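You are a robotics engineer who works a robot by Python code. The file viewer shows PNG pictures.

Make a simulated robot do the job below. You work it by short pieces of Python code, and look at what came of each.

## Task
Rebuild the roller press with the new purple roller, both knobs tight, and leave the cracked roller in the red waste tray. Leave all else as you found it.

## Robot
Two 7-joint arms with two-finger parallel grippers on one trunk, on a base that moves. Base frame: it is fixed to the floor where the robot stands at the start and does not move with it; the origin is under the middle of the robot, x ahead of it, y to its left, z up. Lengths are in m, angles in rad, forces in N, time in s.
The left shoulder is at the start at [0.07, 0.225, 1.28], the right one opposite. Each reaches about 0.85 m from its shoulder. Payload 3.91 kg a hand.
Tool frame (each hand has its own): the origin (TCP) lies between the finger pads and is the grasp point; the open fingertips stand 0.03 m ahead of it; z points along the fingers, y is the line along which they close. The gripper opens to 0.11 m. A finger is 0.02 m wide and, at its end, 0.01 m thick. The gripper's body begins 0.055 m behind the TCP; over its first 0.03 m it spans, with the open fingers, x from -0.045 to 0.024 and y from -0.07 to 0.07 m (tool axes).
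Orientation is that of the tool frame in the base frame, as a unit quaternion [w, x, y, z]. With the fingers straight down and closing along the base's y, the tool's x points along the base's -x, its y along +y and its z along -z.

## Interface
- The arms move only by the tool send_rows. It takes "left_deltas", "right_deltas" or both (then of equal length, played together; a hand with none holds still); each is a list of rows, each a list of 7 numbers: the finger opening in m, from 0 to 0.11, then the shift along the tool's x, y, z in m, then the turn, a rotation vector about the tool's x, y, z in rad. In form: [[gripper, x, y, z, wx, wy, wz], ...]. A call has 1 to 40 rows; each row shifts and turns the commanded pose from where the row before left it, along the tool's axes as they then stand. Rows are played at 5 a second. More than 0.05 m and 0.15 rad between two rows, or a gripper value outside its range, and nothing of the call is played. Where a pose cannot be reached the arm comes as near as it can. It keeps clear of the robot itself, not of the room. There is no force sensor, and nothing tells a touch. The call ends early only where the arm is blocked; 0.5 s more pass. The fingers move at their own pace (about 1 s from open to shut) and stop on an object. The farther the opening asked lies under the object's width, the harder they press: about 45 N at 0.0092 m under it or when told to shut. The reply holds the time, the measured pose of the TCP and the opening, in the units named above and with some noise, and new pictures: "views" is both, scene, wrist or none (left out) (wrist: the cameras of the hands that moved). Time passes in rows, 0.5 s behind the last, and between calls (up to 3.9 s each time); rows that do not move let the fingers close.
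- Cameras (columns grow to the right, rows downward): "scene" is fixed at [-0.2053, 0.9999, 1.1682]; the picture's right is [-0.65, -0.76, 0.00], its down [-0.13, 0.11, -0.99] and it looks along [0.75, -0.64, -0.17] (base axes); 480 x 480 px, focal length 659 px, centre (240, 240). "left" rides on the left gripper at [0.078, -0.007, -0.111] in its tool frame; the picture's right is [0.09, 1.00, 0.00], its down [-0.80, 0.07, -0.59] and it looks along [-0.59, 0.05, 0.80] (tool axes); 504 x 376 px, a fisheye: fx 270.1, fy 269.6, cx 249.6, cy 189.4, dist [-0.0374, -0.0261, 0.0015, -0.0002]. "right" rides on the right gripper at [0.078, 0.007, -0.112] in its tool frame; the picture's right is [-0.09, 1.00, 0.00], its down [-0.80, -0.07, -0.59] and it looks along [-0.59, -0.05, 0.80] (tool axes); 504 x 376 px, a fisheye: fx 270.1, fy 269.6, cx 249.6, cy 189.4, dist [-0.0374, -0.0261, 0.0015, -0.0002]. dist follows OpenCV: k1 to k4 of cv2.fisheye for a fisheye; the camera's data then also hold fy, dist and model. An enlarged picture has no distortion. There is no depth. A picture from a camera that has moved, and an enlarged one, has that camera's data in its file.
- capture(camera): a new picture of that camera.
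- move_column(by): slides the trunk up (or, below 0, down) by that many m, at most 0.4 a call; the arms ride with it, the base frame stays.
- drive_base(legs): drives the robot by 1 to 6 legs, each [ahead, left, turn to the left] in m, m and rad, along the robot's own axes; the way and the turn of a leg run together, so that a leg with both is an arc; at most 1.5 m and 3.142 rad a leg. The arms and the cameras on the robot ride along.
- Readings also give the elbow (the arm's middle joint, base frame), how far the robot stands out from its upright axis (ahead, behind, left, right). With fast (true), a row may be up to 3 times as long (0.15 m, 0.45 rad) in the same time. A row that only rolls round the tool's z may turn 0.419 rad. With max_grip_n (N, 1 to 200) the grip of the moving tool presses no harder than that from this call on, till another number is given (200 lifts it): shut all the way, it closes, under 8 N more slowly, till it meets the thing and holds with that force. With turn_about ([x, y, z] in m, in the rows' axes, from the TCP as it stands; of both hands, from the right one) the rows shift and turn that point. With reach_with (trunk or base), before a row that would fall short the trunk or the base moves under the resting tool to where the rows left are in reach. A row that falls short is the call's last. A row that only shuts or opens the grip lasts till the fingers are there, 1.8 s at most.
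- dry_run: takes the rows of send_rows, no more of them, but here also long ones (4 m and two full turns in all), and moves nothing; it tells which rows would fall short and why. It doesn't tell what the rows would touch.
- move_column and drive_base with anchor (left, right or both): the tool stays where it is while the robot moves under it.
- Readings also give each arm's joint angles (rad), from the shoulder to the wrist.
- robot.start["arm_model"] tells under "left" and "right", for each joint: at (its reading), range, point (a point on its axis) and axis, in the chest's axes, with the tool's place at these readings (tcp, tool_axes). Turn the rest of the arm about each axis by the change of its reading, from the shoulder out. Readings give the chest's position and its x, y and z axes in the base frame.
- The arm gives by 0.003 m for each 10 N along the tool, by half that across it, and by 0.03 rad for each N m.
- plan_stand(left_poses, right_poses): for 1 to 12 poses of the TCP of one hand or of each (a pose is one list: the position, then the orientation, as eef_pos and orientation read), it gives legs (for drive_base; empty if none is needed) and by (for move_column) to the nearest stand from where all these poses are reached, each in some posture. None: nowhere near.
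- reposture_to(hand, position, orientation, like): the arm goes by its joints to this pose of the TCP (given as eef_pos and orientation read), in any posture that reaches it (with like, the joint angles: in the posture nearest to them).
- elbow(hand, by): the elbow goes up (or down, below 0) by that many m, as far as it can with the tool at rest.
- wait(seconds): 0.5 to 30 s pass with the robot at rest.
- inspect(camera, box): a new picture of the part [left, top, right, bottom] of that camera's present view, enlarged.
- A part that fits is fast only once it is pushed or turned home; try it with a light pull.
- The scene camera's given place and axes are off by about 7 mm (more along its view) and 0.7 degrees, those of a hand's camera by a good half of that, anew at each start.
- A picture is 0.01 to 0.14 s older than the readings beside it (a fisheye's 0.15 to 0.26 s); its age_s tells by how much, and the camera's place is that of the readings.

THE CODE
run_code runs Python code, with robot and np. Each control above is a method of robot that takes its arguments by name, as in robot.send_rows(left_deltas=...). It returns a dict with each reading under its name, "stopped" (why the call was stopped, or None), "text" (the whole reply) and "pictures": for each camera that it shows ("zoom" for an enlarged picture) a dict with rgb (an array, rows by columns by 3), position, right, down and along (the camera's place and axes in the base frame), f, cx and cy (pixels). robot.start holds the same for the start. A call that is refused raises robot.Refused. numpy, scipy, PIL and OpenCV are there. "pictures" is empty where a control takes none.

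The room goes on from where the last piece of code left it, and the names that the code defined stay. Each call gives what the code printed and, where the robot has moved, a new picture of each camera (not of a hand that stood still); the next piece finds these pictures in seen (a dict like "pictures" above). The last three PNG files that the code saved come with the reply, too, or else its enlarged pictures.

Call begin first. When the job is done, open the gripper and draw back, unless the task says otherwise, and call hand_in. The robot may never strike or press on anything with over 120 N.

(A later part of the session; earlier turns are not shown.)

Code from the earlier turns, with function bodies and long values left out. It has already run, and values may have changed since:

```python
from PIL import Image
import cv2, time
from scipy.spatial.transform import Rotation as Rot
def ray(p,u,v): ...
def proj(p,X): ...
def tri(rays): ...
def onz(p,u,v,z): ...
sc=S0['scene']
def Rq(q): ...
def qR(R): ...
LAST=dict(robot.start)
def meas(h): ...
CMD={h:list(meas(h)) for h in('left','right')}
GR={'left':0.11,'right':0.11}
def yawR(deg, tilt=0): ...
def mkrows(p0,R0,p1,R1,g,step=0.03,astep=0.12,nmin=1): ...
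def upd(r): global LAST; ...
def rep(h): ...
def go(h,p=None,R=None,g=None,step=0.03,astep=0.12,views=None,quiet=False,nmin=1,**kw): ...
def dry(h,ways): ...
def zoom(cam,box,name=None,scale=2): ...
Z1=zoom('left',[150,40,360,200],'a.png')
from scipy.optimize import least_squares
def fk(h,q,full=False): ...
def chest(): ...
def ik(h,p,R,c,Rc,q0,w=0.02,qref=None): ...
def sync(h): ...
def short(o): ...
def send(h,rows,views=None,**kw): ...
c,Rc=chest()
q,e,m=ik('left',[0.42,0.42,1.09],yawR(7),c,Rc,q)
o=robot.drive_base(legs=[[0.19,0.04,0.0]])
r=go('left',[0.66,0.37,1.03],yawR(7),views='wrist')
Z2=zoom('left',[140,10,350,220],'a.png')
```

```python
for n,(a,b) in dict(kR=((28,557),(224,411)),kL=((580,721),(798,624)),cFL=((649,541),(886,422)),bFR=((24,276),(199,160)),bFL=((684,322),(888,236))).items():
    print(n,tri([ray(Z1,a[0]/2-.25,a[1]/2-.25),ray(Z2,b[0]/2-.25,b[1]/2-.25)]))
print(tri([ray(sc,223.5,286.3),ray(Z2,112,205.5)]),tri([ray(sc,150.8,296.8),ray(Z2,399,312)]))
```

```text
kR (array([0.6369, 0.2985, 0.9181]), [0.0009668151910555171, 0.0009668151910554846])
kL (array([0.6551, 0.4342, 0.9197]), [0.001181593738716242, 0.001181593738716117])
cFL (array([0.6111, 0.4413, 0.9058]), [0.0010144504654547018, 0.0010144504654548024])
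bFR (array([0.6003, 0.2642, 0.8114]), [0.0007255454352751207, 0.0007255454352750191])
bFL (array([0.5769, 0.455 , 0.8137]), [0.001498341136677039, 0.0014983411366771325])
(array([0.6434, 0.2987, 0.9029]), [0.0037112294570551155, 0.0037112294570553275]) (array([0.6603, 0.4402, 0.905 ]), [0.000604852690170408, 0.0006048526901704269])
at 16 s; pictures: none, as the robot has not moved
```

```python
PC=np.array([0.646,0.366,0.905])
ang=np.radians(7.2); U=np.array([np.cos(ang),np.sin(ang),0]); V=np.array([-np.sin(ang),np.cos(ang),0]); EZ=np.array([0,0,1.])
FE=dict(kR=np.array([0.6369,0.2985,0.9181]),kL=np.array([0.6551,0.4342,0.9197]),cFL=np.array([0.6111,0.4413,0.9058]))
FE['cBR']=2*np.array([0.646,0.3664,0.9058])-FE['cFL']
FE['bFR']=np.array([0.6003,0.2642,0.812]);FE['bFL']=np.array([0.5769,0.455,0.812])
FE['bBL']=2*np.array([0.646,0.3664,0.812])-FE['bFR'];FE['bBR']=2*np.array([0.646,0.3664,0.812])-FE['bFL']
def zat(cam,full,X,half=42,name=None,scale=2):
    u,v=proj(full,X); H,W=full['rgb'].shape[:2]
    if not(0<u<W and 0<v<H): return None
    l=int(np.clip(round(u-half),0,W-2*half)); t=int(np.clip(round(v-half),0,H-2*half))
    return zoom(cam,[l,t,l+2*half,t+2*half],name,scale)
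VIEWS=[]
def view(h,feats):
    o=robot.capture(camera=h); full=o['pictures'][h]
    d=dict(full=full,z={},pose=meas(h),cmd=list(CMD[h]))
    for n in feats:
        z=zat(h,full,FE[n])
        if z is not None: d['z'][n]=z
    return d
for yw,zz in [(35,1.01),(-10,1.02),(-55,1.01),(-100,1.03),(-145,1.01),(-190,1.02),(-235,1.01),(-275,1.03)]:
    R=yawR(yw); p=PC+R.apply([0.012,0,0]); p[2]=zz
    go('left',p,R)
    upd(robot.wait(seconds=0.5))
    VIEWS.append(view('left',FE))
def montage(ims,cols,name,size=None):
    if size: ims=[cv2.resize(i,size,interpolation=cv2.INTER_AREA) for i in ims]
    h,w=ims[0].shape[:2]; rows=-(-len(ims)//cols); M=np.zeros((rows*h,cols*w,3),np.uint8)
    for i,im in enumerate(ims): M[i//cols*h:i//cols*h+h,i%cols*w:i%cols*w+w]=im
    Image.fromarray(M).save(name)
montage([v['full']['rgb'] for v in VIEWS],3,'a.png')
```

```text
left t 18.0 pos [0.6344 0.3593 1.0109] err mm [-1.8  0.2  0.9] rot err [-0.001  0.002  0.003] g 0.1103 q [ 1.815  1.066 -2.121  1.838 -1.218  0.024  2.929]
left t 20.4 pos [0.6319 0.3671 1.0206] err mm [-2.3 -1.   0.6] rot err [-0.    -0.004  0.002] g 0.1103 q [ 1.913  1.079 -2.215  1.861 -1.197  0.049  2.14 ]
left t 22.8 pos [0.6389 0.3762 1.0117] err mm [-0.2  0.4  1.7] rot err [-0.  0. -0.] g 0.1103 q [ 1.89   1.077 -2.204  1.819 -1.194  0.056  1.318]
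left t 25.1 pos [0.6469 0.3779 1.0304] err mm [-1.2  0.1  0.4] rot err [ 0.004 -0.005  0.   ] g 0.1103 q [ 1.936  1.058 -2.222  1.801 -1.21   0.089  0.529]
left t 27.3 pos [0.6554 0.3722 1.0101] err mm [-0.4 -0.7  0.1] rot err [-0.002 -0.001 -0.002] g 0.1103 q [ 1.871  1.019 -2.203  1.751 -1.176  0.086 -0.264]
left t 29.6 pos [0.6567 0.3637 1.0202] err mm [-1.1 -0.2  0.2] rot err [-0.002  0.002 -0.002] g 0.1103 q [ 1.887  1.    -2.194  1.763 -1.19   0.096 -1.019]
left t 31.8 pos [0.6515 0.3568 1.0099] err mm [-1.4  0.6 -0.1] rot err [-0.004  0.002 -0.002] g 0.1103 q [ 1.869  0.991 -2.206  1.78  -1.162  0.079 -1.778]
left t 34.1 pos [0.6443 0.3539 1.0311] err mm [-0.7 -0.1  1.1] rot err [ 0.002  0.004 -0.002] g 0.1103 q [ 1.941  1.014 -2.217  1.84  -1.21   0.098 -2.452]
at 35 s; pictures: scene, left, a.png
```

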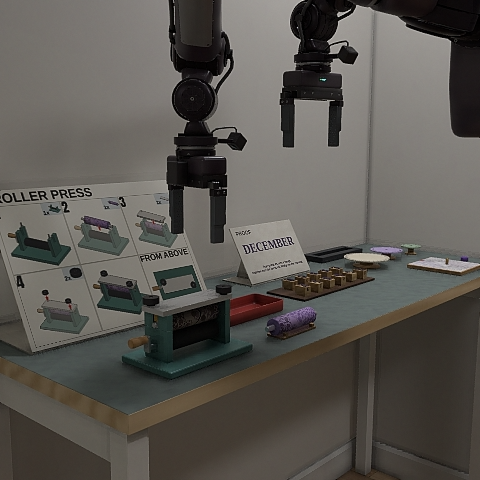

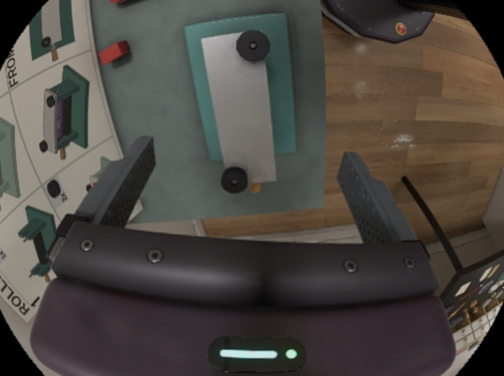

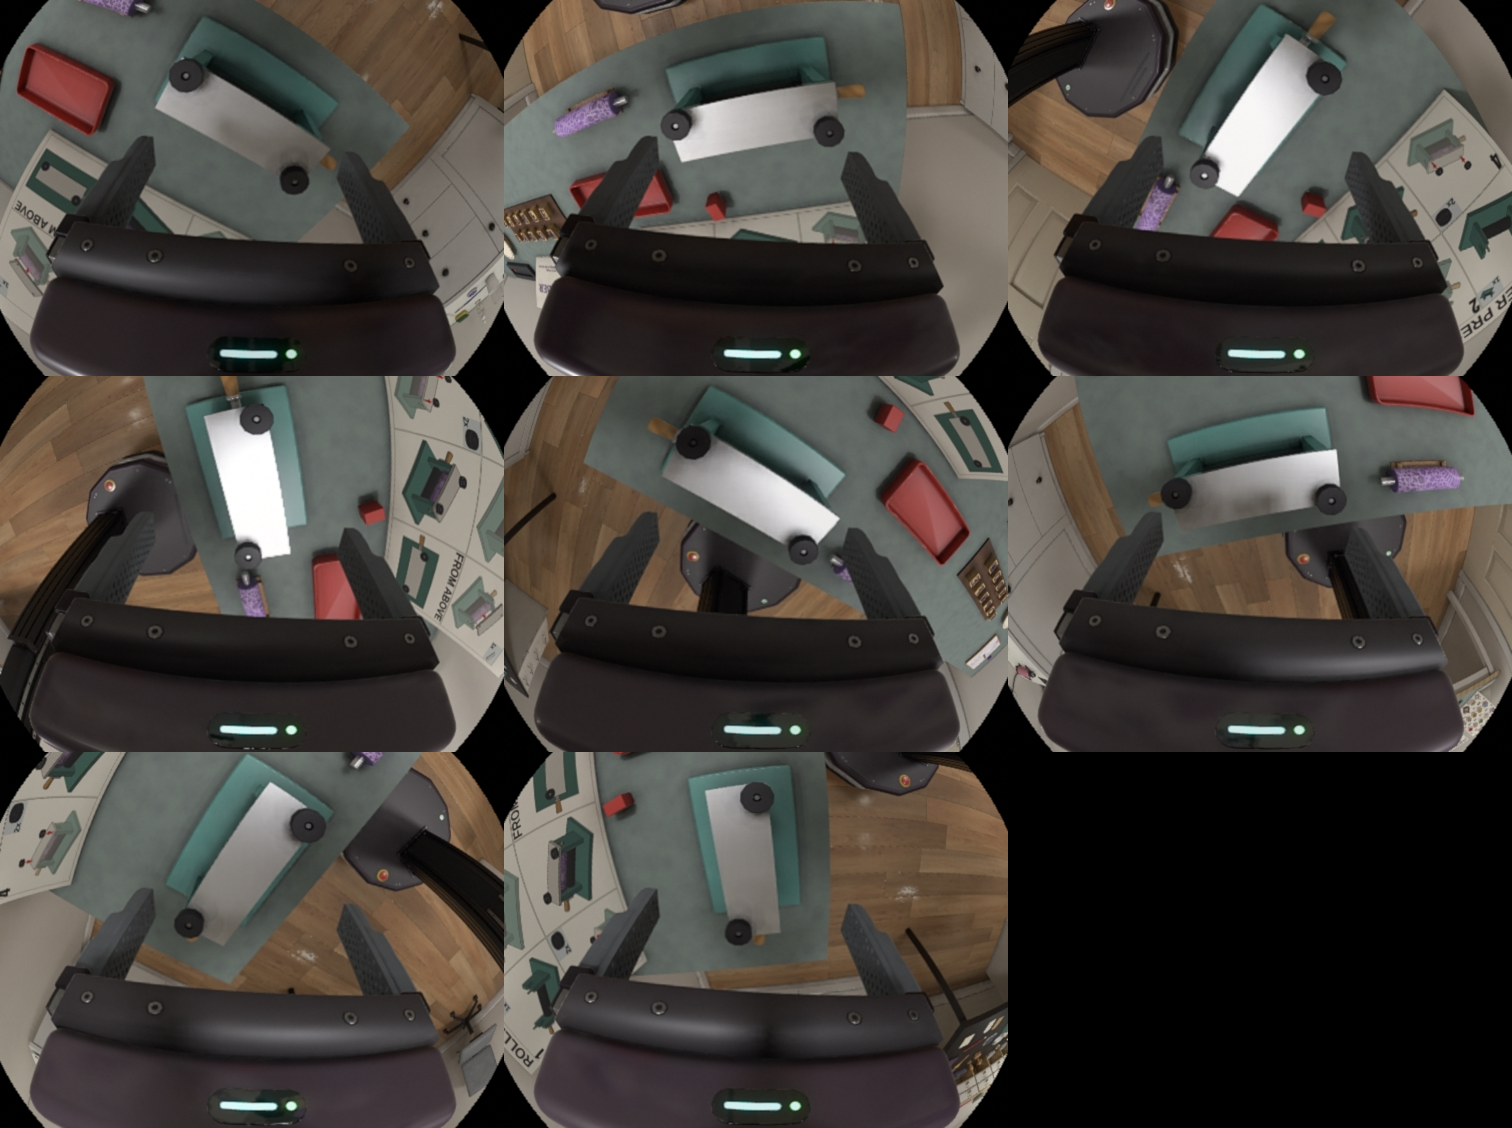

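```python
def projN(p,X):
    d=np.asarray(X,float)-np.array(p['position'])
    x=d@np.array(p['right']);y=d@np.array(p['down']);z=d@np.array(p['along'])
    fx=p['f']; fy=p.get('fy',fx)
    if p.get('model'):
        r=np.hypot(x,y); th=np.arctan2(r,z); k=p['dist']
        s=th*(1+k[0]*th**2+k[1]*th**4+k[2]*th**6+k[3]*th**8)/np.maximum(r,1e-9)
        return np.stack([fx*s*x+p['cx'],fy*s*y+p['cy']],-1)
    return np.stack([fx*x/z+p['cx'],fy*y/z+p['cy']],-1)
OFF=0.5  # picture coordinates: centre of pixel (0,0) is at (0.5,0.5)
def rect(p,C,half=0.02,n=300,a=None,b=None,hb=None):
    a=-V if a is None else a; b=-U if b is None else b
    hb=half if hb is None else hb; nb=int(round(n*hb/half))
    s=(np.arange(n)+.5-n/2)*2*half/n; t=(np.arange(nb)+.5-nb/2)*2*half/n
    X=np.array(C)+s[None,:,None]*a+t[:,None,None]*b
    uv=(projN(p,X)-OFF).astype(np.float32)
    return cv2.remap(np.ascontiguousarray(p['rgb']),uv[...,0],uv[...,1],cv2.INTER_CUBIC)
def bright(im,g=0.6): return (255*(im/255.)**g).astype(np.uint8)
def cross(im):
    im=im.copy();h,w=im.shape[:2]
    cv2.line(im,(w//2-6,h//2),(w//2+6,h//2),(255,0,0),1);cv2.line(im,(w//2,h//2-6),(w//2,h//2+6),(255,0,0),1);return im
ims=[]
for n in ['kR','kL','cFL','cBR']:
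    for v in VIEWS: ims.append(cross(bright(rect(v['z'][n],FE[n],0.022,200))))
montage(ims,8,'a.png')
ims=[]
for n in ['bFR','bFL','bBL','bBR']:
    for v in VIEWS: ims.append(cross(bright(rect(v['z'][n],FE[n],0.022,200))))
montage(ims,8,'b.png')
```

```text
at 35 s; pictures: a.png, b.png
```

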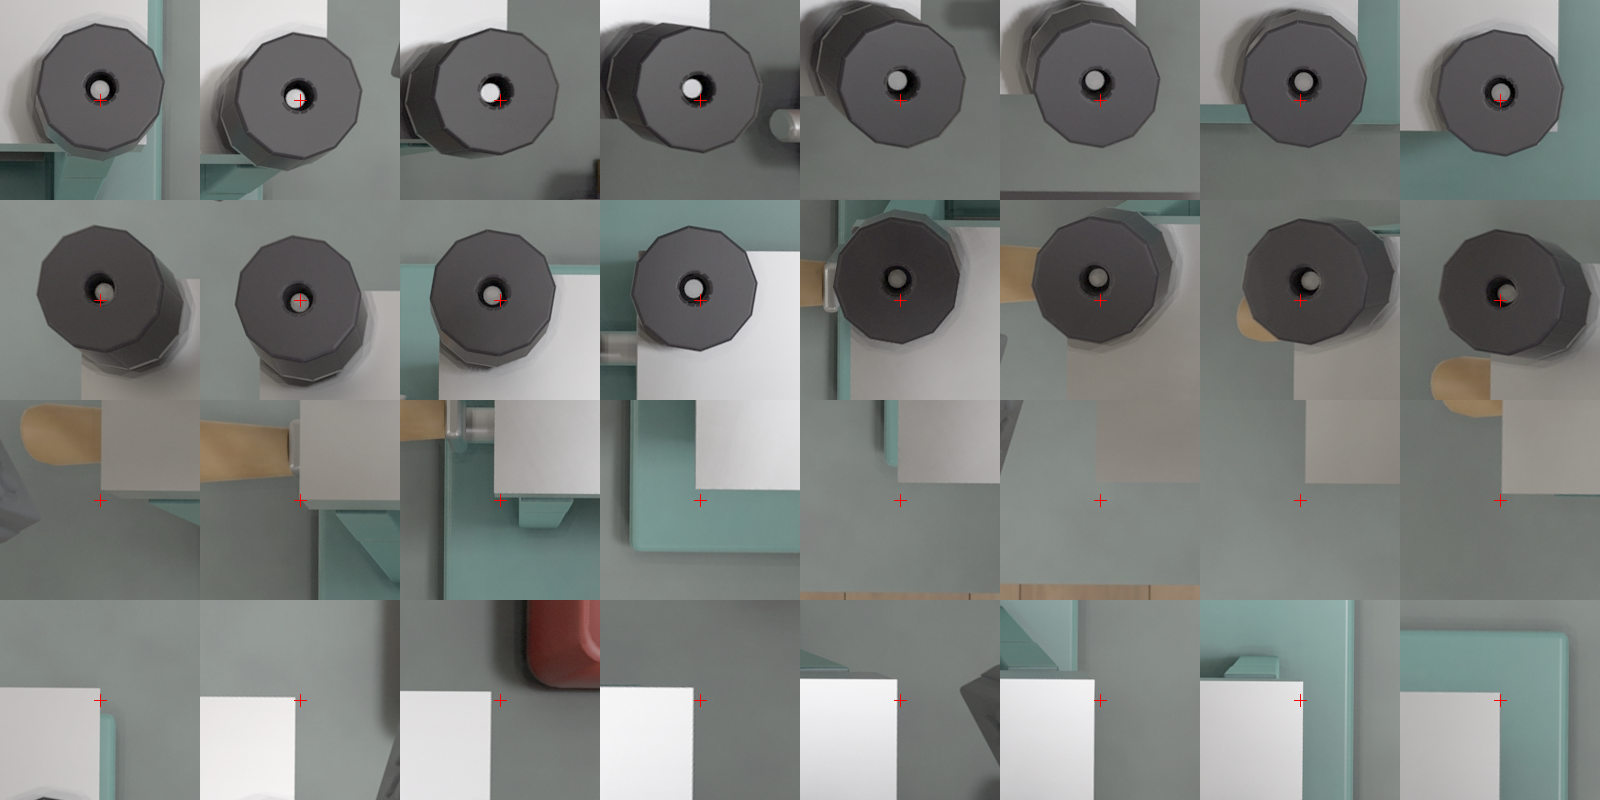

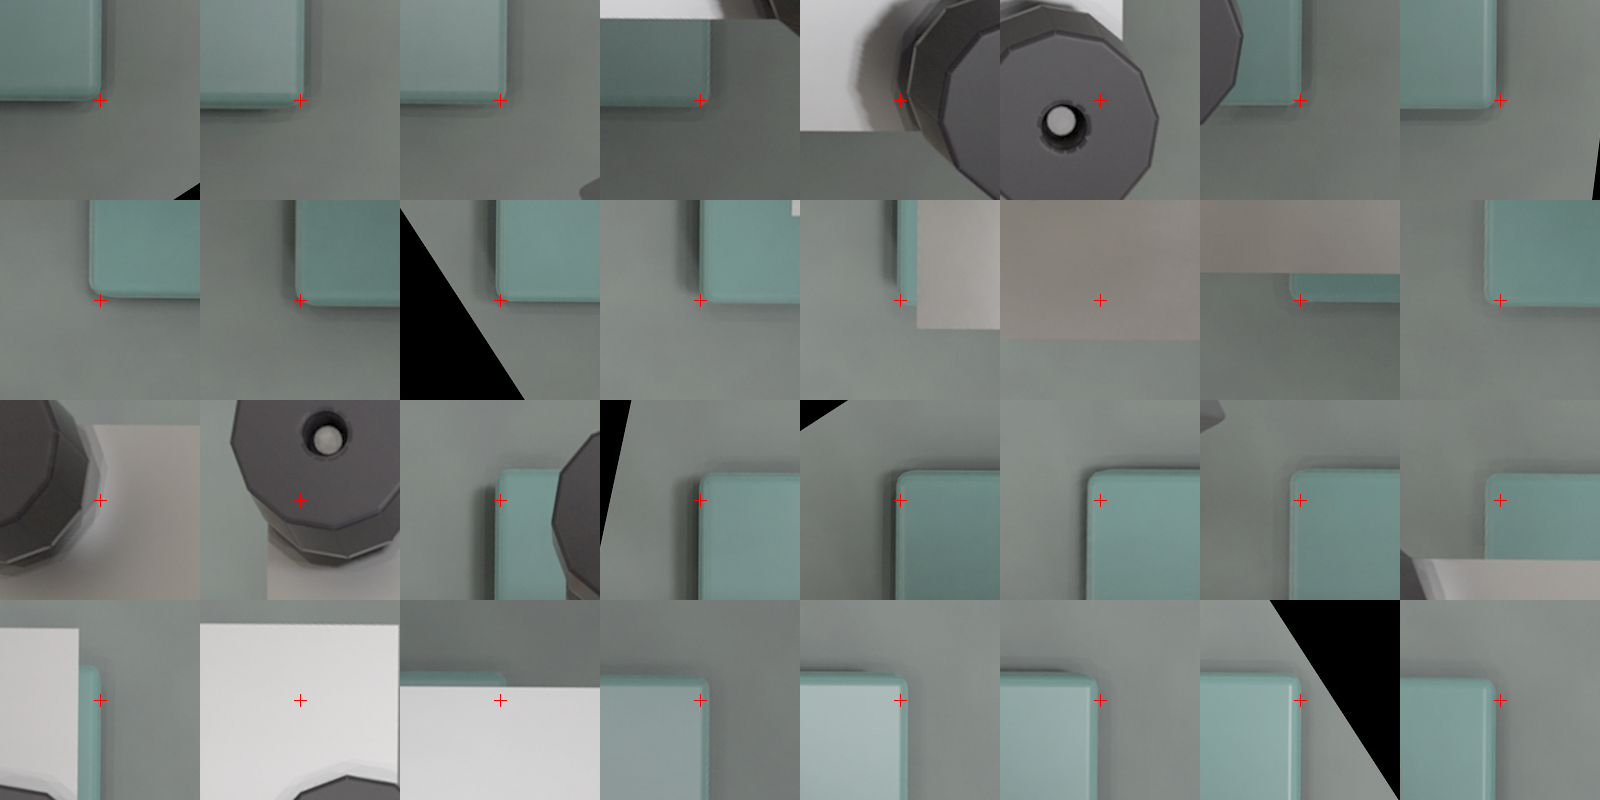

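```python
ps=[];
for i in range(6):
    o=robot.capture(camera='left'); p=o['pictures']['left']; print(p['position'],p['along'],p['right'],[k for k in o if k not in('text',)][:6])
for i in range(3):
    p=zoom('left',[200,50,284,134]); print(p['position'],p['along'],p['right'])
for i in range(5):
    o=robot.wait(seconds=0.5); upd(o); p=robot.capture(camera='left')['pictures']['left']; print(o['left_eef_pos'],o['left_orientation'],p['position'],p['along'],p['right'])
```

```text
[0.6423 0.276  1.1426] [-0.0026  0.5975 -0.802 ] [-1.      0.0015  0.0044] ['stopped', 'taken', 'pictures']
[0.6423 0.276  1.1426] [-0.0026  0.5975 -0.802 ] [-1.      0.0015  0.0044] ['stopped', 'taken', 'pictures']
[0.6423 0.276  1.1426] [-0.0026  0.5975 -0.802 ] [-1.      0.0015  0.0044] ['stopped', 'taken', 'pictures']
[0.6423 0.276  1.1426] [-0.0026  0.5975 -0.802 ] [-1.      0.0015  0.0044] ['stopped', 'taken', 'pictures']
[0.6423 0.276  1.1426] [-0.0026  0.5975 -0.802 ] [-1.      0.0015  0.0044] ['stopped', 'taken', 'pictures']
[0.6423 0.276  1.1426] [-0.0026  0.5975 -0.802 ] [-1.      0.0015  0.0044] ['stopped', 'taken', 'pictures']
[0.6423 0.276  1.1426] [-0.0026  0.5975 -0.802 ] [-1.      0.0015  0.0044]
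[0.6423 0.276  1.1426] [-0.0026  0.5975 -0.802 ] [-1.      0.0015  0.0044]
[0.6423 0.276  1.1426] [-0.0026  0.5975 -0.802 ] [-1.      0.0015  0.0044]
[0.6443, 0.3539, 1.0311] [-0.002, -0.675, 0.738, 0.002] [0.6423 0.276  1.1426] [-0.0026  0.5975 -0.802 ] [-1.      0.0015  0.0044]
[0.6443, 0.3539, 1.0311] [-0.002, -0.675, 0.738, 0.002] [0.6423 0.276  1.1426] [-0.0026  0.5975 -0.802 ] [-1.      0.0015  0.0044]
[0.6443, 0.3539, 1.0311] [-0.002, -0.675, 0.738, 0.002] [0.6423 0.276  1.1426] [-0.0026  0.5974 -0.802 ] [-1.      0.0014  0.0044]
[0.6443, 0.354, 1.0311] [-0.001, -0.675, 0.738, 0.002] [0.6423 0.276  1.1426] [-0.0026  0.5974 -0.802 ] [-1.      0.0014  0.0043]
[0.6443, 0.3539, 1.0311] [-0.001, -0.675, 0.738, 0.002] [0.6423 0.276  1.1426] [-0.0026  0.5975 -0.802 ] [-1.      0.0014  0.0044]
at 37 s; pictures: scene, 123_zoom.png, 124_zoom.png, 125_zoom.png
```

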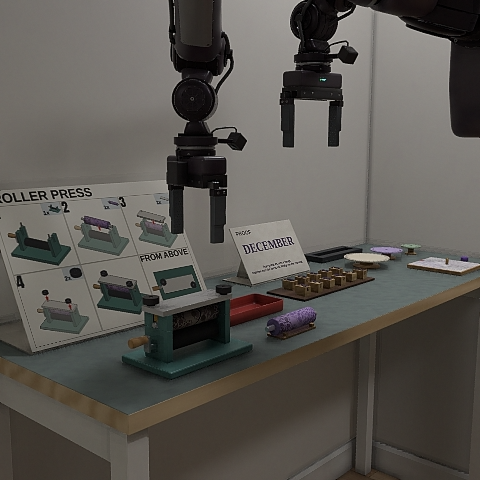

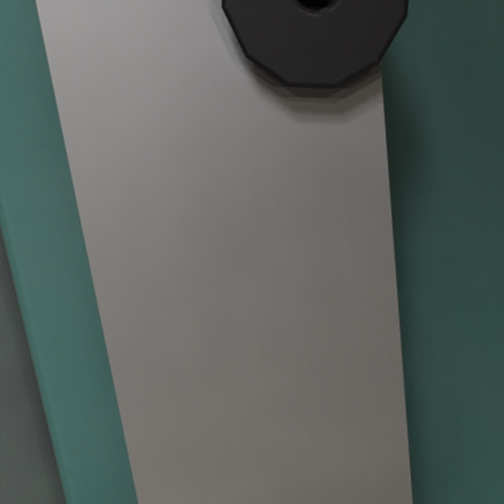

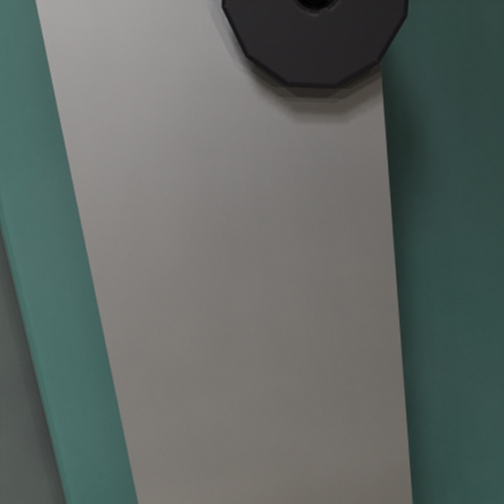

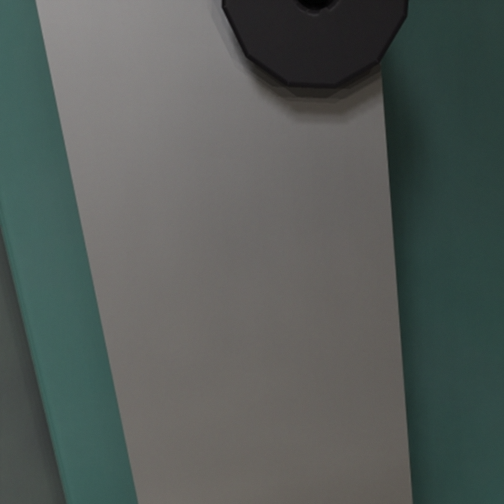

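```python
obs=dict(kR=[(101,88),(99,95),(96,91.5),(98,89),(103,84),(97,84),(104,84),(100.5,93)],
kL=[(100,88),(98,98.5),(92.5,92),(94,88.5),(97,80.5),(94.5,80),(105,81.5),(102,92)],
cFL=[(102,91),(100,100),(94.5,93),(96,89),(98,82.5),(95,82),(105.5,83),(102,93)],
cBR=[(100,88),(95,97),(91,91),(93,88),(97,80),(94,80),(103,82),(100,92)],
bFR=[(101,101),(104,108),(106,104),(109,106),None,None,(102,104),(97,109)],
bFL=[(90,98),(96,106),(96,101),(100,103),None,None,(90,101),(85,106)],
bBL=[None,None,(96,69),(99,73),(96,70),(88,70),(90,70),(85,74)],
bBR=[(100,65),None,(105,71),(109,77),(107,75),(97,74),(101,74),(95,78)])
OB=[]
for n,l in obs.items():
    for i,o in enumerate(l):
        if o is None: continue
        X=FE[n]+(-V)*(o[0]-100)*.00022+(-U)*(o[1]-100)*.00022
        z=VIEWS[i]['z'][n]; OB.append((n,i,z,projN(z,X)))
def corr(p,cal):
    A=np.array([p['right'],p['down'],p['along']]).T
    A=Rot.from_matrix(A).as_matrix()
    q=dict(p); q['position']=np.array(p['position'])+A@cal[:3]
    B=A@Rot.from_rotvec(cal[3:6]).as_matrix(); q['right'],q['down'],q['along']=B.T
    return q
names=list(obs)
def res(x,prior=True):
    cal=x[:6]; P=dict(zip(names,x[6:].reshape(-1,3))); out=[]
    for n,i,z,uv in OB:
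        o,d=ray(corr(z,cal),*uv); X=P[n]; Y=o+d*(X[2]-o[2])/d[2]
        out+=list((Y-X)[:2]/ (0.0005 if n[0]!='b' else 0.001))
    return np.r_[out,cal[:3]/0.003,cal[3:]/0.005]
x0=np.r_[np.zeros(6),np.concatenate([FE[n] for n in names])]
s=least_squares(res,x0,x_scale=0.001); cov=np.linalg.inv(s.jac.T@s.jac); sd=np.sqrt(np.diag(cov))
print('cal',s.x[:6],sd[:6])
for k,n in enumerate(names): print(n,s.x[6+3*k:9+3*k],sd[6+3*k:9+3*k])
rr=s.fun[:-6].reshape(-1,2)
for i in range(8):
    print(i,[np.round(rr[k]*0.5,2).tolist() for k,ob in enumerate(OB) if ob[1]==i and ob[0][0]!='b'], np.round((VIEWS[i]['pose'][0]-VIEWS[i]['cmd'][0])*1000,1), np.round((VIEWS[i]['pose'][1]*VIEWS[i]['cmd'][1].inv()).as_rotvec(),4))
```

```text
cal [ 0.0004  0.0017  0.001   0.006  -0.001  -0.0012] [0.0006 0.0023 0.0026 0.0028 0.0032 0.0041]
kR [0.6394 0.2988 0.9174] [0.0004 0.0012 0.0047]
kL [0.6578 0.4355 0.9175] [0.0004 0.0012 0.0047]
cFL [0.6131 0.4424 0.9034] [0.0007 0.0013 0.0049]
cBR [0.6839 0.292  0.9034] [0.0008 0.0013 0.0049]
bFR [0.5994 0.264  0.8139] [0.001  0.0018 0.0063]
bFL [0.5765 0.4556 0.8142] [0.0013 0.0016 0.0063]
bBL [0.6975 0.4703 0.8144] [0.0011 0.0019 0.0063]
bBR [0.7203 0.2791 0.8151] [0.0014 0.0016 0.0062]
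0 [[0.79, 0.3], [0.93, 0.45], [0.67, 0.3], [1.12, 0.12]] [-2.  -0.3  0.9] [-0.0006  0.0019  0.0004]
1 [[-0.63, -0.06], [-0.97, -0.31], [-0.93, -0.4], [-0.87, 0.03]] [-1.  -1.3 -1.2] [-0.0003 -0.004   0.0043]
2 [[-0.18, 0.26], [0.08, 0.1], [0.1, 0.0], [-0.11, 0.27]] [-0.2  0.5  1.3] [-0.      0.      0.0013]
3 [[-0.08, -0.12], [-0.25, -0.49], [-0.14, -0.55], [-0.32, -0.22]] [-1.   0.2  0.8] [ 0.0026 -0.0031  0.0032]
4 [[0.63, -1.09], [0.4, -0.55], [0.23, -0.44], [0.62, -0.89]] [-0.5 -0.9  0.1] [-0.0006  0.0019  0.0004]
5 [[0.18, 0.63], [0.17, 1.08], [0.16, 1.17], [0.16, 0.66]] [-1.1 -0.1  0.2] [-0.0018  0.0022  0.0003]
6 [[0.39, -0.33], [0.56, -0.35], [0.67, -0.35], [0.32, -0.35]] [-1.3  0.7 -0. ] [-0.0035  0.0018 -0.0005]
7 [[-1.09, 0.4], [-0.92, 0.08], [-0.75, 0.27], [-0.92, 0.37]] [-0.7 -0.1  1.2] [ 0.0002  0.0057 -0.0018]
at 37 s; pictures: none, as the robot has not moved
```

```python
CAL={'left':s.x[:6].copy(),'right':np.zeros(6)}
for k,n in enumerate(names): FE[n]=s.x[6+3*k:9+3*k].copy()
for kn,yws,zz in [('kR',(-263,-173,-83,7),0.972),('kL',(7,-83,-173,-263),0.972)]:
    for yw in yws:
        p=FE[kn].copy(); p[2]=zz
        go('left',p,yawR(yw),astep=0.14,quiet=True)
        upd(robot.wait(seconds=0.5)); rep('left')
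        VIEWS.append(view('left',['kR','kL','cFL','cBR']))
def knobfit(p,C,r0=0.0137,rng_=0.003,show=None):
    n=400;half=0.02;sc_=n/2/half
    im=rect(p,C,half,n); g=cv2.GaussianBlur(np.log(im.astype(np.float32).mean(2)+5),(0,0),1.0)
    from scipy.ndimage import map_coordinates as mc
    k=np.repeat(np.arange(12),7); t=np.tile(np.linspace(-0.2,0.2,7),12)
    def score(x):
        cx,cy,r,ph=x; a=ph+k*np.pi/6
        f=lambda rr: mc(g,[n/2-.5+sc_*(cy+rr*np.sin(a)+r*t*np.cos(a)),n/2-.5+sc_*(cx+rr*np.cos(a)-r*t*np.sin(a))],order=1,mode='nearest')
        return np.mean(np.clip(f(r-0.0005)-f(r),-0.25,0.25))
    best=[]
    for cx in np.arange(-rng_,rng_+1e-6,0.0004):
        for cy in np.arange(-rng_,rng_+1e-6,0.0004):
            for ph in np.arange(0,np.pi/6,np.pi/24):
                for r in (r0-0.0003,r0,r0+0.0003): best.append((score((cx,cy,r,ph)),cx,cy,r,ph))
    best.sort(reverse=True)
    from scipy.optimize import minimize
    S=np.array([1e-3,1e-3,1e-3,0.2]); x0=np.array(best[0][1:])/S
    o=minimize(lambda y:-score(y*S),x0,method='Nelder-Mead',options=dict(initial_simplex=np.vstack([x0,x0+0.2*np.eye(4)]),xatol=0.01,fatol=1e-5)); x=o.x*S
    if show is not None:
        im=bright(im).copy(); a=x[3]+np.pi/12+np.arange(12)*np.pi/6; rr=x[2]/np.cos(np.pi/12)
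        for aa in a: cv2.circle(im,(int(n/2+sc_*(x[0]+rr*np.cos(aa))),int(n/2+sc_*(x[1]+rr*np.sin(aa)))),3,(255,0,0),-1)
        show.append(cross(im))
    return np.array(C)-V*x[0]-U*x[1],x[2],x[3],-o.fun
sh=[];KF={}
for i,v in enumerate(VIEWS):
    for kn in ('kR','kL'):
        if i>=8 and kn!=('kR' if i<12 else 'kL'): continue
        z=corr(v['z'][kn],CAL['left']); X,r_,ph,scv=knobfit(z,FE[kn],r0=0.0133,rng_=0.002,show=sh); KF[(kn,i)]=projN(z,X)
        print(kn,i,np.round((X-FE[kn])*1000,2),round(r_*1000,2),round(np.degrees(ph),1),round(scv,3))
montage(sh,6,'a.png',(250,250))
```

```text
left t 38.8 pos [0.6372 0.2976 0.9726] err mm [-2.2 -1.2  0.6] rot err [ 0.001 -0.001 -0.003] g 0.1103 q [ 1.747  0.871 -2.175  1.824 -1.091 -0.007 -2.107]
left t 42.2 pos [0.6373 0.2965 0.9724] err mm [-2.1 -2.3  0.4] rot err [ 0.004 -0.002 -0.   ] g 0.1103 q [ 1.597  0.916 -1.977  1.803 -1.194 -0.079 -0.578]
left t 45.4 pos [0.638  0.2986 0.9728] err mm [-1.4 -0.2  0.8] rot err [ 0.003  0.003 -0.002] g 0.1103 q [ 1.44   0.944 -1.775  1.777 -1.283 -0.141  0.941]
left t 48.8 pos [0.6377 0.298  0.9728] err mm [-1.7 -0.8  0.8] rot err [0.002 0.002 0.002] g 0.1103 q [ 1.358  0.955 -1.656  1.773 -1.34  -0.176  2.499]
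left t 50.7 pos [0.6563 0.4347 0.9715] err mm [-1.5 -0.8 -0.5] rot err [0.002 0.002 0.002] g 0.1103 q [ 1.351  1.15  -1.635  1.552 -1.302 -0.089  2.087]
left t 53.9 pos [0.6575 0.4347 0.972 ] err mm [-0.3 -0.8  0. ] rot err [-0.     0.003 -0.001] g 0.1103 q [ 1.456  1.145 -1.784  1.564 -1.251 -0.049  0.538]
left t 57.2 pos [0.6566 0.4351 0.9732] err mm [-1.2 -0.4  1.2] rot err [0.002 0.002 0.002] g 0.1103 q [ 1.632  1.124 -2.005  1.585 -1.194  0.017 -0.988]
left t 60.5 pos [0.6568 0.4349 0.9724] err mm [-1.  -0.6  0.4] rot err [ 0.001  0.001 -0.003] g 0.1103 q [ 1.719  1.098 -2.155  1.593 -1.112  0.054 -2.534]
kR 0 [0.87 0.25 0.  ] 13.32 9.9 0.25
kL 0 [0.7  0.33 0.  ] 13.29 9.5 0.173
kR 1 [-0.79 -0.1   0.  ] 13.3 9.8 0.25
kL 1 [-1.14 -0.42  0.  ] 13.33 9.8 0.242
kR 2 [-0.28  0.22  0.  ] 13.2 9.2 0.25
kL 2 [-0.1  -0.06  0.  ] 13.31 8.4 0.245
kR 3 [-0.22 -0.03  0.  ] 13.21 11.9 0.25
kL 3 [-0.26 -0.66  0.  ] 13.19 10.0 0.25
kR 4 [ 0.61 -0.76  0.  ] 13.35 10.2 0.247
kL 4 [ 0.36 -0.44  0.  ] 13.43 9.8 0.211
kR 5 [0.21 0.74 0.  ] 13.33 8.8 0.25
kL 5 [0.27 0.92 0.  ] 13.43 9.1 0.184
kR 6 [ 0.26 -0.21  0.  ] 13.32 10.2 0.25
kL 6 [ 0.57 -0.58  0.  ] 13.37 9.4 0.151
kR 7 [-1.1   0.43  0.  ] 13.27 11.1 0.25
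kL 7 [-1.04 -0.09  0.  ] 13.34 9.7 0.151
kR 8 [0.53 1.32 0.  ] 13.11 9.8 0.078
kR 9 [1.33 0.72 0.  ] 13.39 10.1 0.2
kR 10 [ 0.82 -0.1   0.  ] 13.3 7.5 0.25
kR 11 [0.75 0.4  0.  ] 13.34 9.3 0.249
kL 12 [ 0.49 -1.17  0.  ] 13.37 9.5 0.244
kL 13 [-0.44 -1.27  0.  ] 13.3 7.5 0.25
kL 14 [-0.05 -0.69  0.  ] 13.35 10.0 0.226
kL 15 [ 0.53 -1.51  0.  ] 13.43 9.9 0.203
at 60 s; pictures: scene, left, a.png
```

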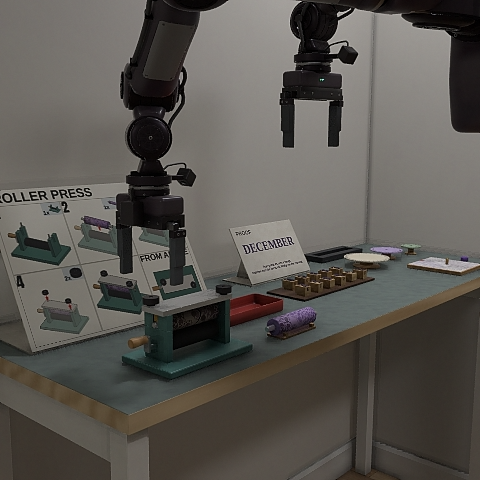

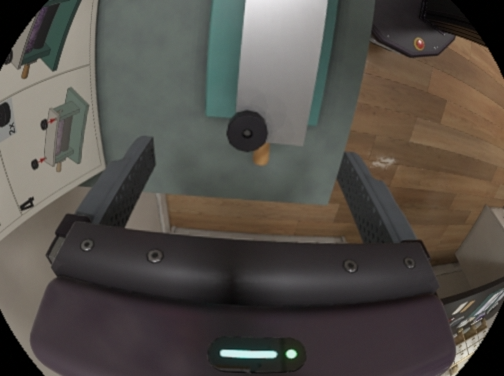

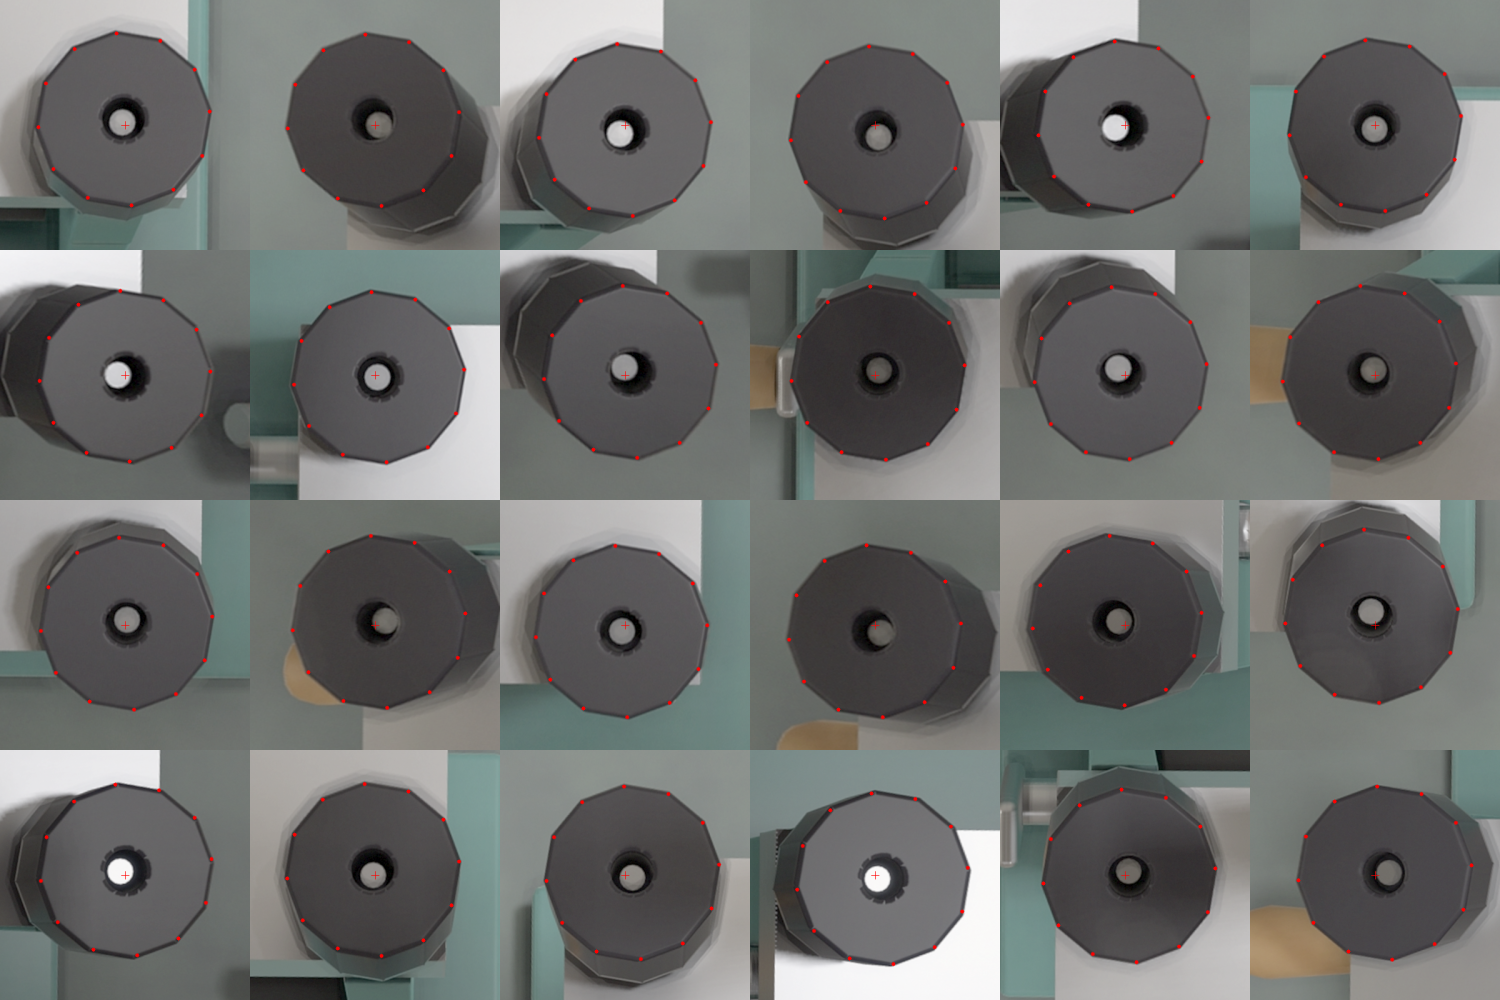

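```python
OB=[o for o in OB if o[0] not in('kR','kL')]+[(kn,i,VIEWS[i]['z'][kn],uv) for (kn,i),uv in KF.items()]
NV=len(VIEWS)
def res2(x):
    cal=x[:6]; P=dict(zip(names,x[6:30].reshape(-1,3))); E=x[30:].reshape(-1,6); out=[]
    for n,i,z,uv in OB:
        o,d=ray(corr(z,cal),*uv); 
        c0=VIEWS[i]['pose'][0]+np.array([0,0,0.13]); Re=Rot.from_rotvec(E[i,3:])
        o=c0+Re.apply(o-c0)+E[i,:3]; d=Re.apply(d)
        X=P[n]; Y=o+d*(X[2]-o[2])/d[2]
        out+=list((Y-X)[:2]/ (0.00015 if n[0]=='k' else 0.00025 if n[0]=='c' else 0.001))
    return np.r_[out,cal[:3]/0.003,cal[3:]/0.005,(E[:,:3]/0.0003).ravel(),(E[:,3:]/0.002).ravel()]
s2=least_squares(res2,np.r_[s.x,np.zeros(6*NV)],x_scale=0.001); sd=np.sqrt(np.diag(np.linalg.inv(s2.jac.T@s2.jac)))
print('cal',s2.x[:6],sd[:6],s2.cost)
for k,n in enumerate(names): print(n,s2.x[6+3*k:9+3*k],sd[6+3*k:9+3*k])
print(np.round(s2.x[30:].reshape(-1,6)*1000,1))
```

```text
cal [ 0.0002  0.0014  0.0018  0.0015  0.0008 -0.0028] [0.0004 0.0018 0.0024 0.0021 0.0019 0.0021] 21.55179952957583
kR [0.6399 0.2995 0.9196] [0.0002 0.0002 0.003 ]
kL [0.6577 0.4345 0.9196] [0.0002 0.0002 0.003 ]
cFL [0.6137 0.4411 0.906 ] [0.0003 0.0003 0.0031]
cBR [0.6839 0.2929 0.9062] [0.0003 0.0003 0.0031]
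bFR [0.601  0.2654 0.8186] [0.0005 0.0007 0.0036]
bFL [0.578  0.4538 0.8191] [0.0006 0.0007 0.0036]
bBL [0.6968 0.4683 0.8197] [0.0005 0.0007 0.0036]
bBR [0.7196 0.2805 0.8198] [0.0006 0.0007 0.0035]
[[-0.1 -0.2 -0.2 -1.7  1.1 -0.5]
 [ 0.3 -0.   0.2 -0.1 -2.9 -1.2]
 [ 0.1 -0.   0.1 -0.7 -0.7  0.3]
 [ 0.1  0.2  0.2  1.4 -1.1  0.3]
 [-0.1  0.1 -0.3  1.6  0.8 -1.1]
 [ 0.  -0.2 -0.3 -2.5 -0.4  0.9]
 [-0.   0.   0.1  0.4 -0.2  1.1]
 [ 0.4 -0.2  0.  -2.  -4.   0.6]
 [ 0.  -0.1 -0.1 -1.1 -0.1 -0. ]
 [-0.4  0.   0.2  0.1  2.9  0. ]
 [-0.1  0.2 -0.1  1.5  0.9  0. ]
 [ 0.   0.1  0.   0.8 -0.   0. ]
 [-0.1  0.  -0.1  0.2  1.   0. ]
 [ 0.1  0.   0.   0.1 -1.1  0. ]
 [-0.1 -0.1  0.  -0.9  0.5 -0. ]
 [-0.2  0.2  0.1  1.8  1.5  0. ]]
at 60 s; pictures: none, as the robot has not moved
```

```python
CAL['left']=s2.x[:6].copy()
for k,n in enumerate(names): FE[n]=s2.x[6+3*k:9+3*k].copy()
FE0={k:v.copy() for k,v in FE.items()}
def settle(h,p,R=None,n=3,tol=0.0003,axes=(1,1,1),rot=True,verbose=True):
    p=np.array(p,float)
    for i in range(n):
        pm,Rm=meas(h); e=(p-pm)*np.array(axes)
        er=(R*Rm.inv()).as_rotvec() if (R is not None and rot) else np.zeros(3)
        if np.abs(e).max()<tol and np.abs(er).max()<0.004: break
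        if np.linalg.norm(e)>0.006: print('large error',e); break
        go(h,CMD[h][0]+e*0.9,Rot.from_rotvec(er*0.7)*CMD[h][1],quiet=True,nmin=2)
    pm,Rm=meas(h)
    if verbose: print('settled',pm,'off mm',np.round((pm-p)*1000,1),'cmd off',np.round((CMD[h][0]-p)*1000,1),'rot',None if R is None else np.round((Rm*R.inv()).as_rotvec(),3),'g',LAST[h+'_grip_width'])
def at(X,z): return np.array([X[0],X[1],z])
def szoom(X,half=40,name='a.png',scale=2,g=0.7):
    z=zat('scene',sc,X,half)
    if name: Image.fromarray(bright(z['rgb'],g)).resize((int(480*scale),int(480*scale)),Image.LANCZOS).save(name)
    return z
def hz(h,X,half=42,name='b.png',scale=2,g=0.7):
    full=robot.capture(camera=h)['pictures'][h]
    z=zat(h,corr(full,CAL[h]),X,half)
    if name: im=Image.fromarray(bright(z['rgb'],g)); im.resize((int(im.width*scale),int(im.height*scale)),Image.LANCZOS).save(name)
    return corr(z,CAL[h])
R=yawR(-272.6)
go('left',at(FE['kL'],0.972),R,g=0.045)
go('left',at(FE['kL'],0.953),R,step=0.01)
settle('left',at(FE['kL'],0.953),R)
zs=szoom(FE['kL']+[0,0,-0.005]); z=hz('left',FE['kL'],60)
```

```text
left t 61.4 pos [0.6565 0.4345 0.9722] err mm [-1.2 -0.   0.2] rot err [-0.003  0.     0.002] g 0.0454 q [ 1.728  1.094 -2.171  1.593 -1.107  0.061 -2.695]
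left t 62.3 pos [0.657  0.4337 0.9533] err mm [-0.7 -0.8  0.3] rot err [-0.003  0.003  0.002] g 0.0454 q [ 1.679  1.072 -2.176  1.56  -1.058  0.056 -2.697]
settled [0.6589 0.4346 0.9527] off mm [ 1.2  0.1 -0.3] cmd off [ 1.6  0.1 -0.2] rot [ 0.003 -0.     0.006] g 0.0454
at 64 s; pictures: scene, left, a.png, b.png
```

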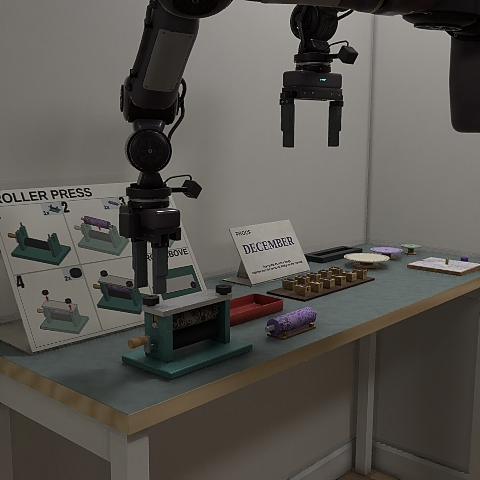

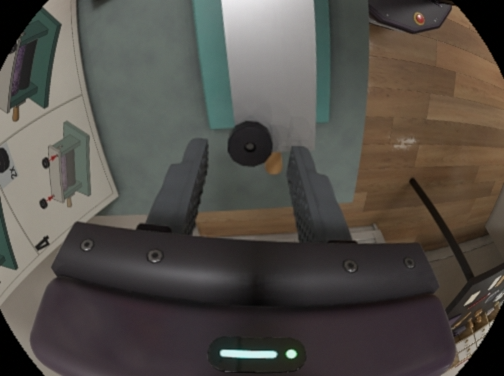

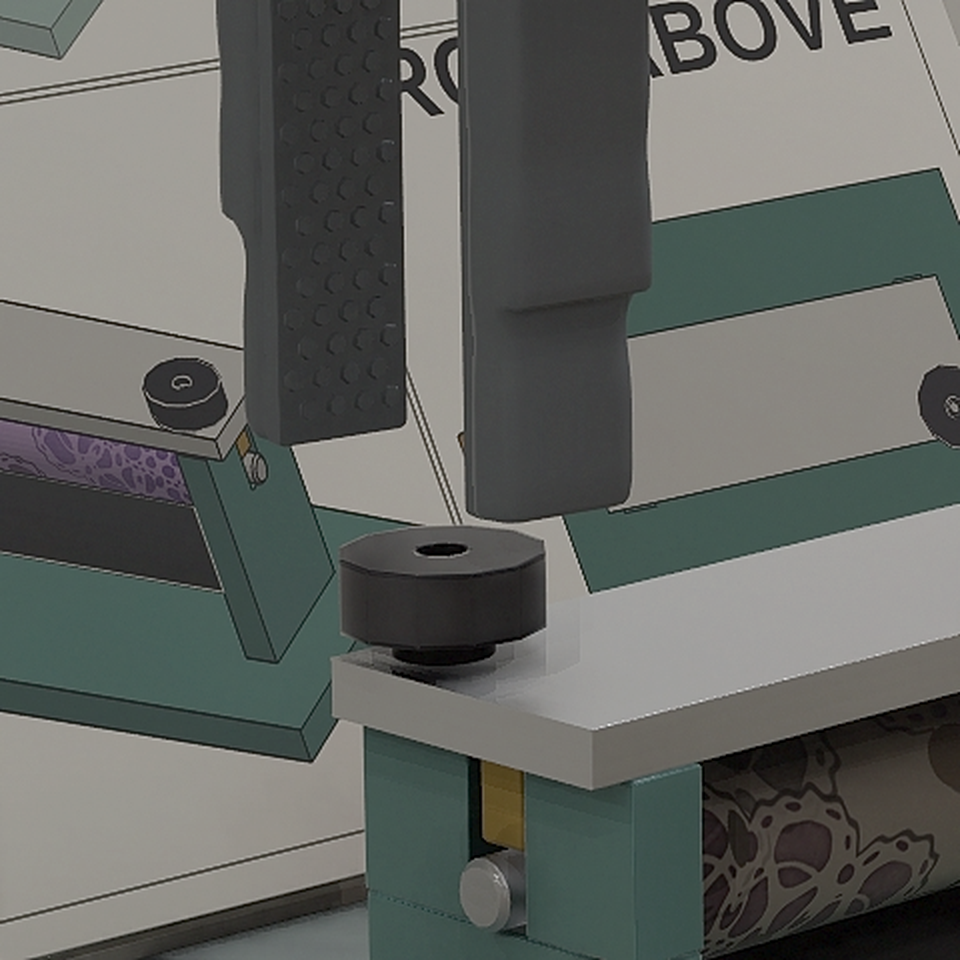

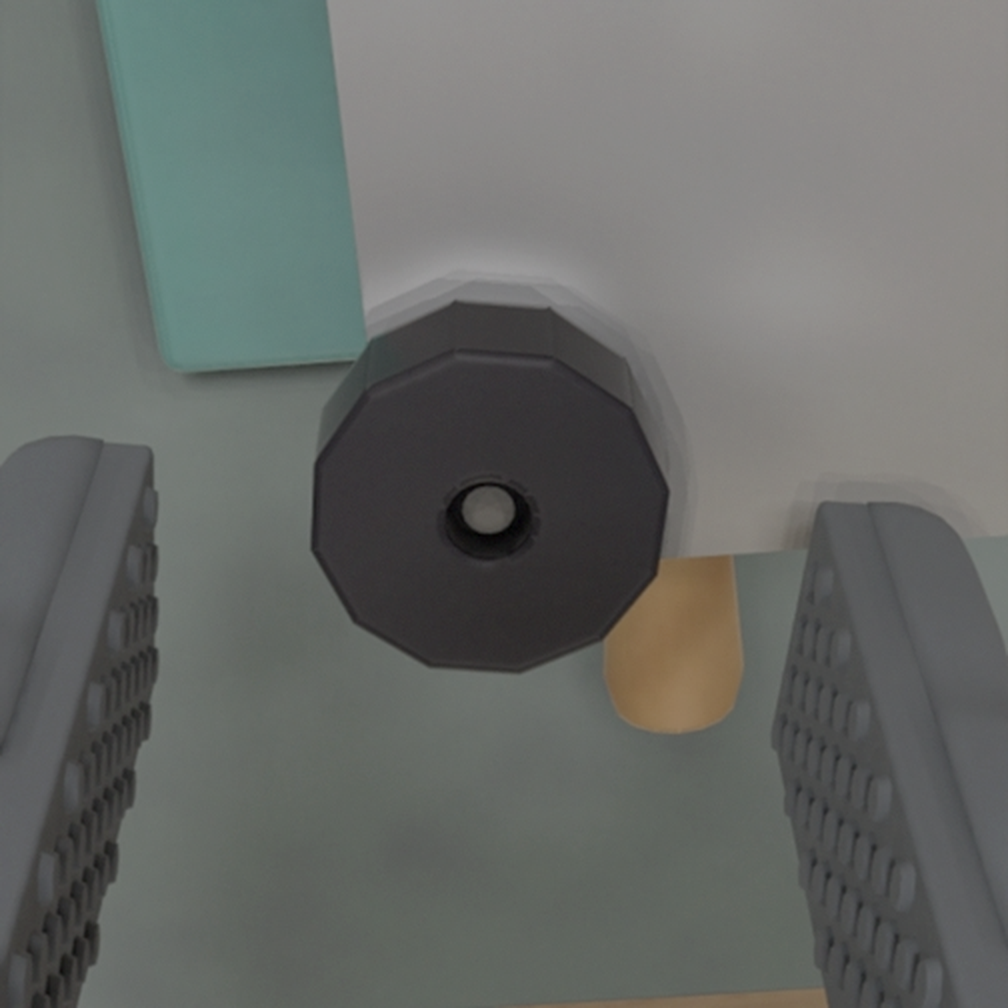

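```python
pm,Rm=meas('left')
def totool(h,o,d):
    pm,Rm=meas(h); return Rm.inv().apply(o-pm),Rm.inv().apply(d)
for uv,y in [((152,448),-0.0227),((822,503),0.0227),((158,660),-0.0227),((776,745),0.0227)]:
    o,d=totool('left',*ray(z,uv[0]/2,uv[1]/2)); print(o+d*(y-o[1])/d[1], o+d*(0.01-o[0])/d[0], o+d*(-0.01-o[0])/d[0])
o,d=totool('left',*ray(z,490/2,516/2)); print('knob',o+d*(0.0-o[0])/d[0])
print(onz(z,490/2,516/2,0.9196),onz(z,490/2,516/2,0.912))
```

```text
[ 0.0154 -0.0227  0.0108] [ 0.01   -0.0241  0.0218] [-0.01   -0.0294  0.0627]
[0.0109 0.0227 0.0199] [0.01   0.0231 0.0217] [-0.01    0.0322  0.0626]
[-0.0022 -0.0227  0.0136] [ 0.01   -0.0202 -0.0061] [-0.01   -0.0243  0.0263]
[-0.0087  0.0227  0.0188] [ 0.01    0.0162 -0.0103] [-0.01    0.0232  0.0209]
knob [0.     0.0005 0.0352]
[0.6585 0.4336 0.9196] [0.6583 0.4376 0.912 ]
at 64 s; pictures: none, as the robot has not moved
```

```python
ZK=0.931
go('left',at(FE['kL'],ZK)+[0.0006,0.0003,0],R,step=0.005)
zs=szoom(FE['kL']+[0,0,-0.005]); z=hz('left',FE['kL'],60)
```

```text
left t 65.7 pos [0.6561 0.4342 0.9306] err mm [-2.2 -0.6 -0.4] rot err [ 0.001 -0.001  0.003] g 0.0454 q [ 1.623  1.045 -2.18   1.524 -1.005  0.047 -2.698]
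at 66 s; pictures: scene, left, a.png, b.png
```

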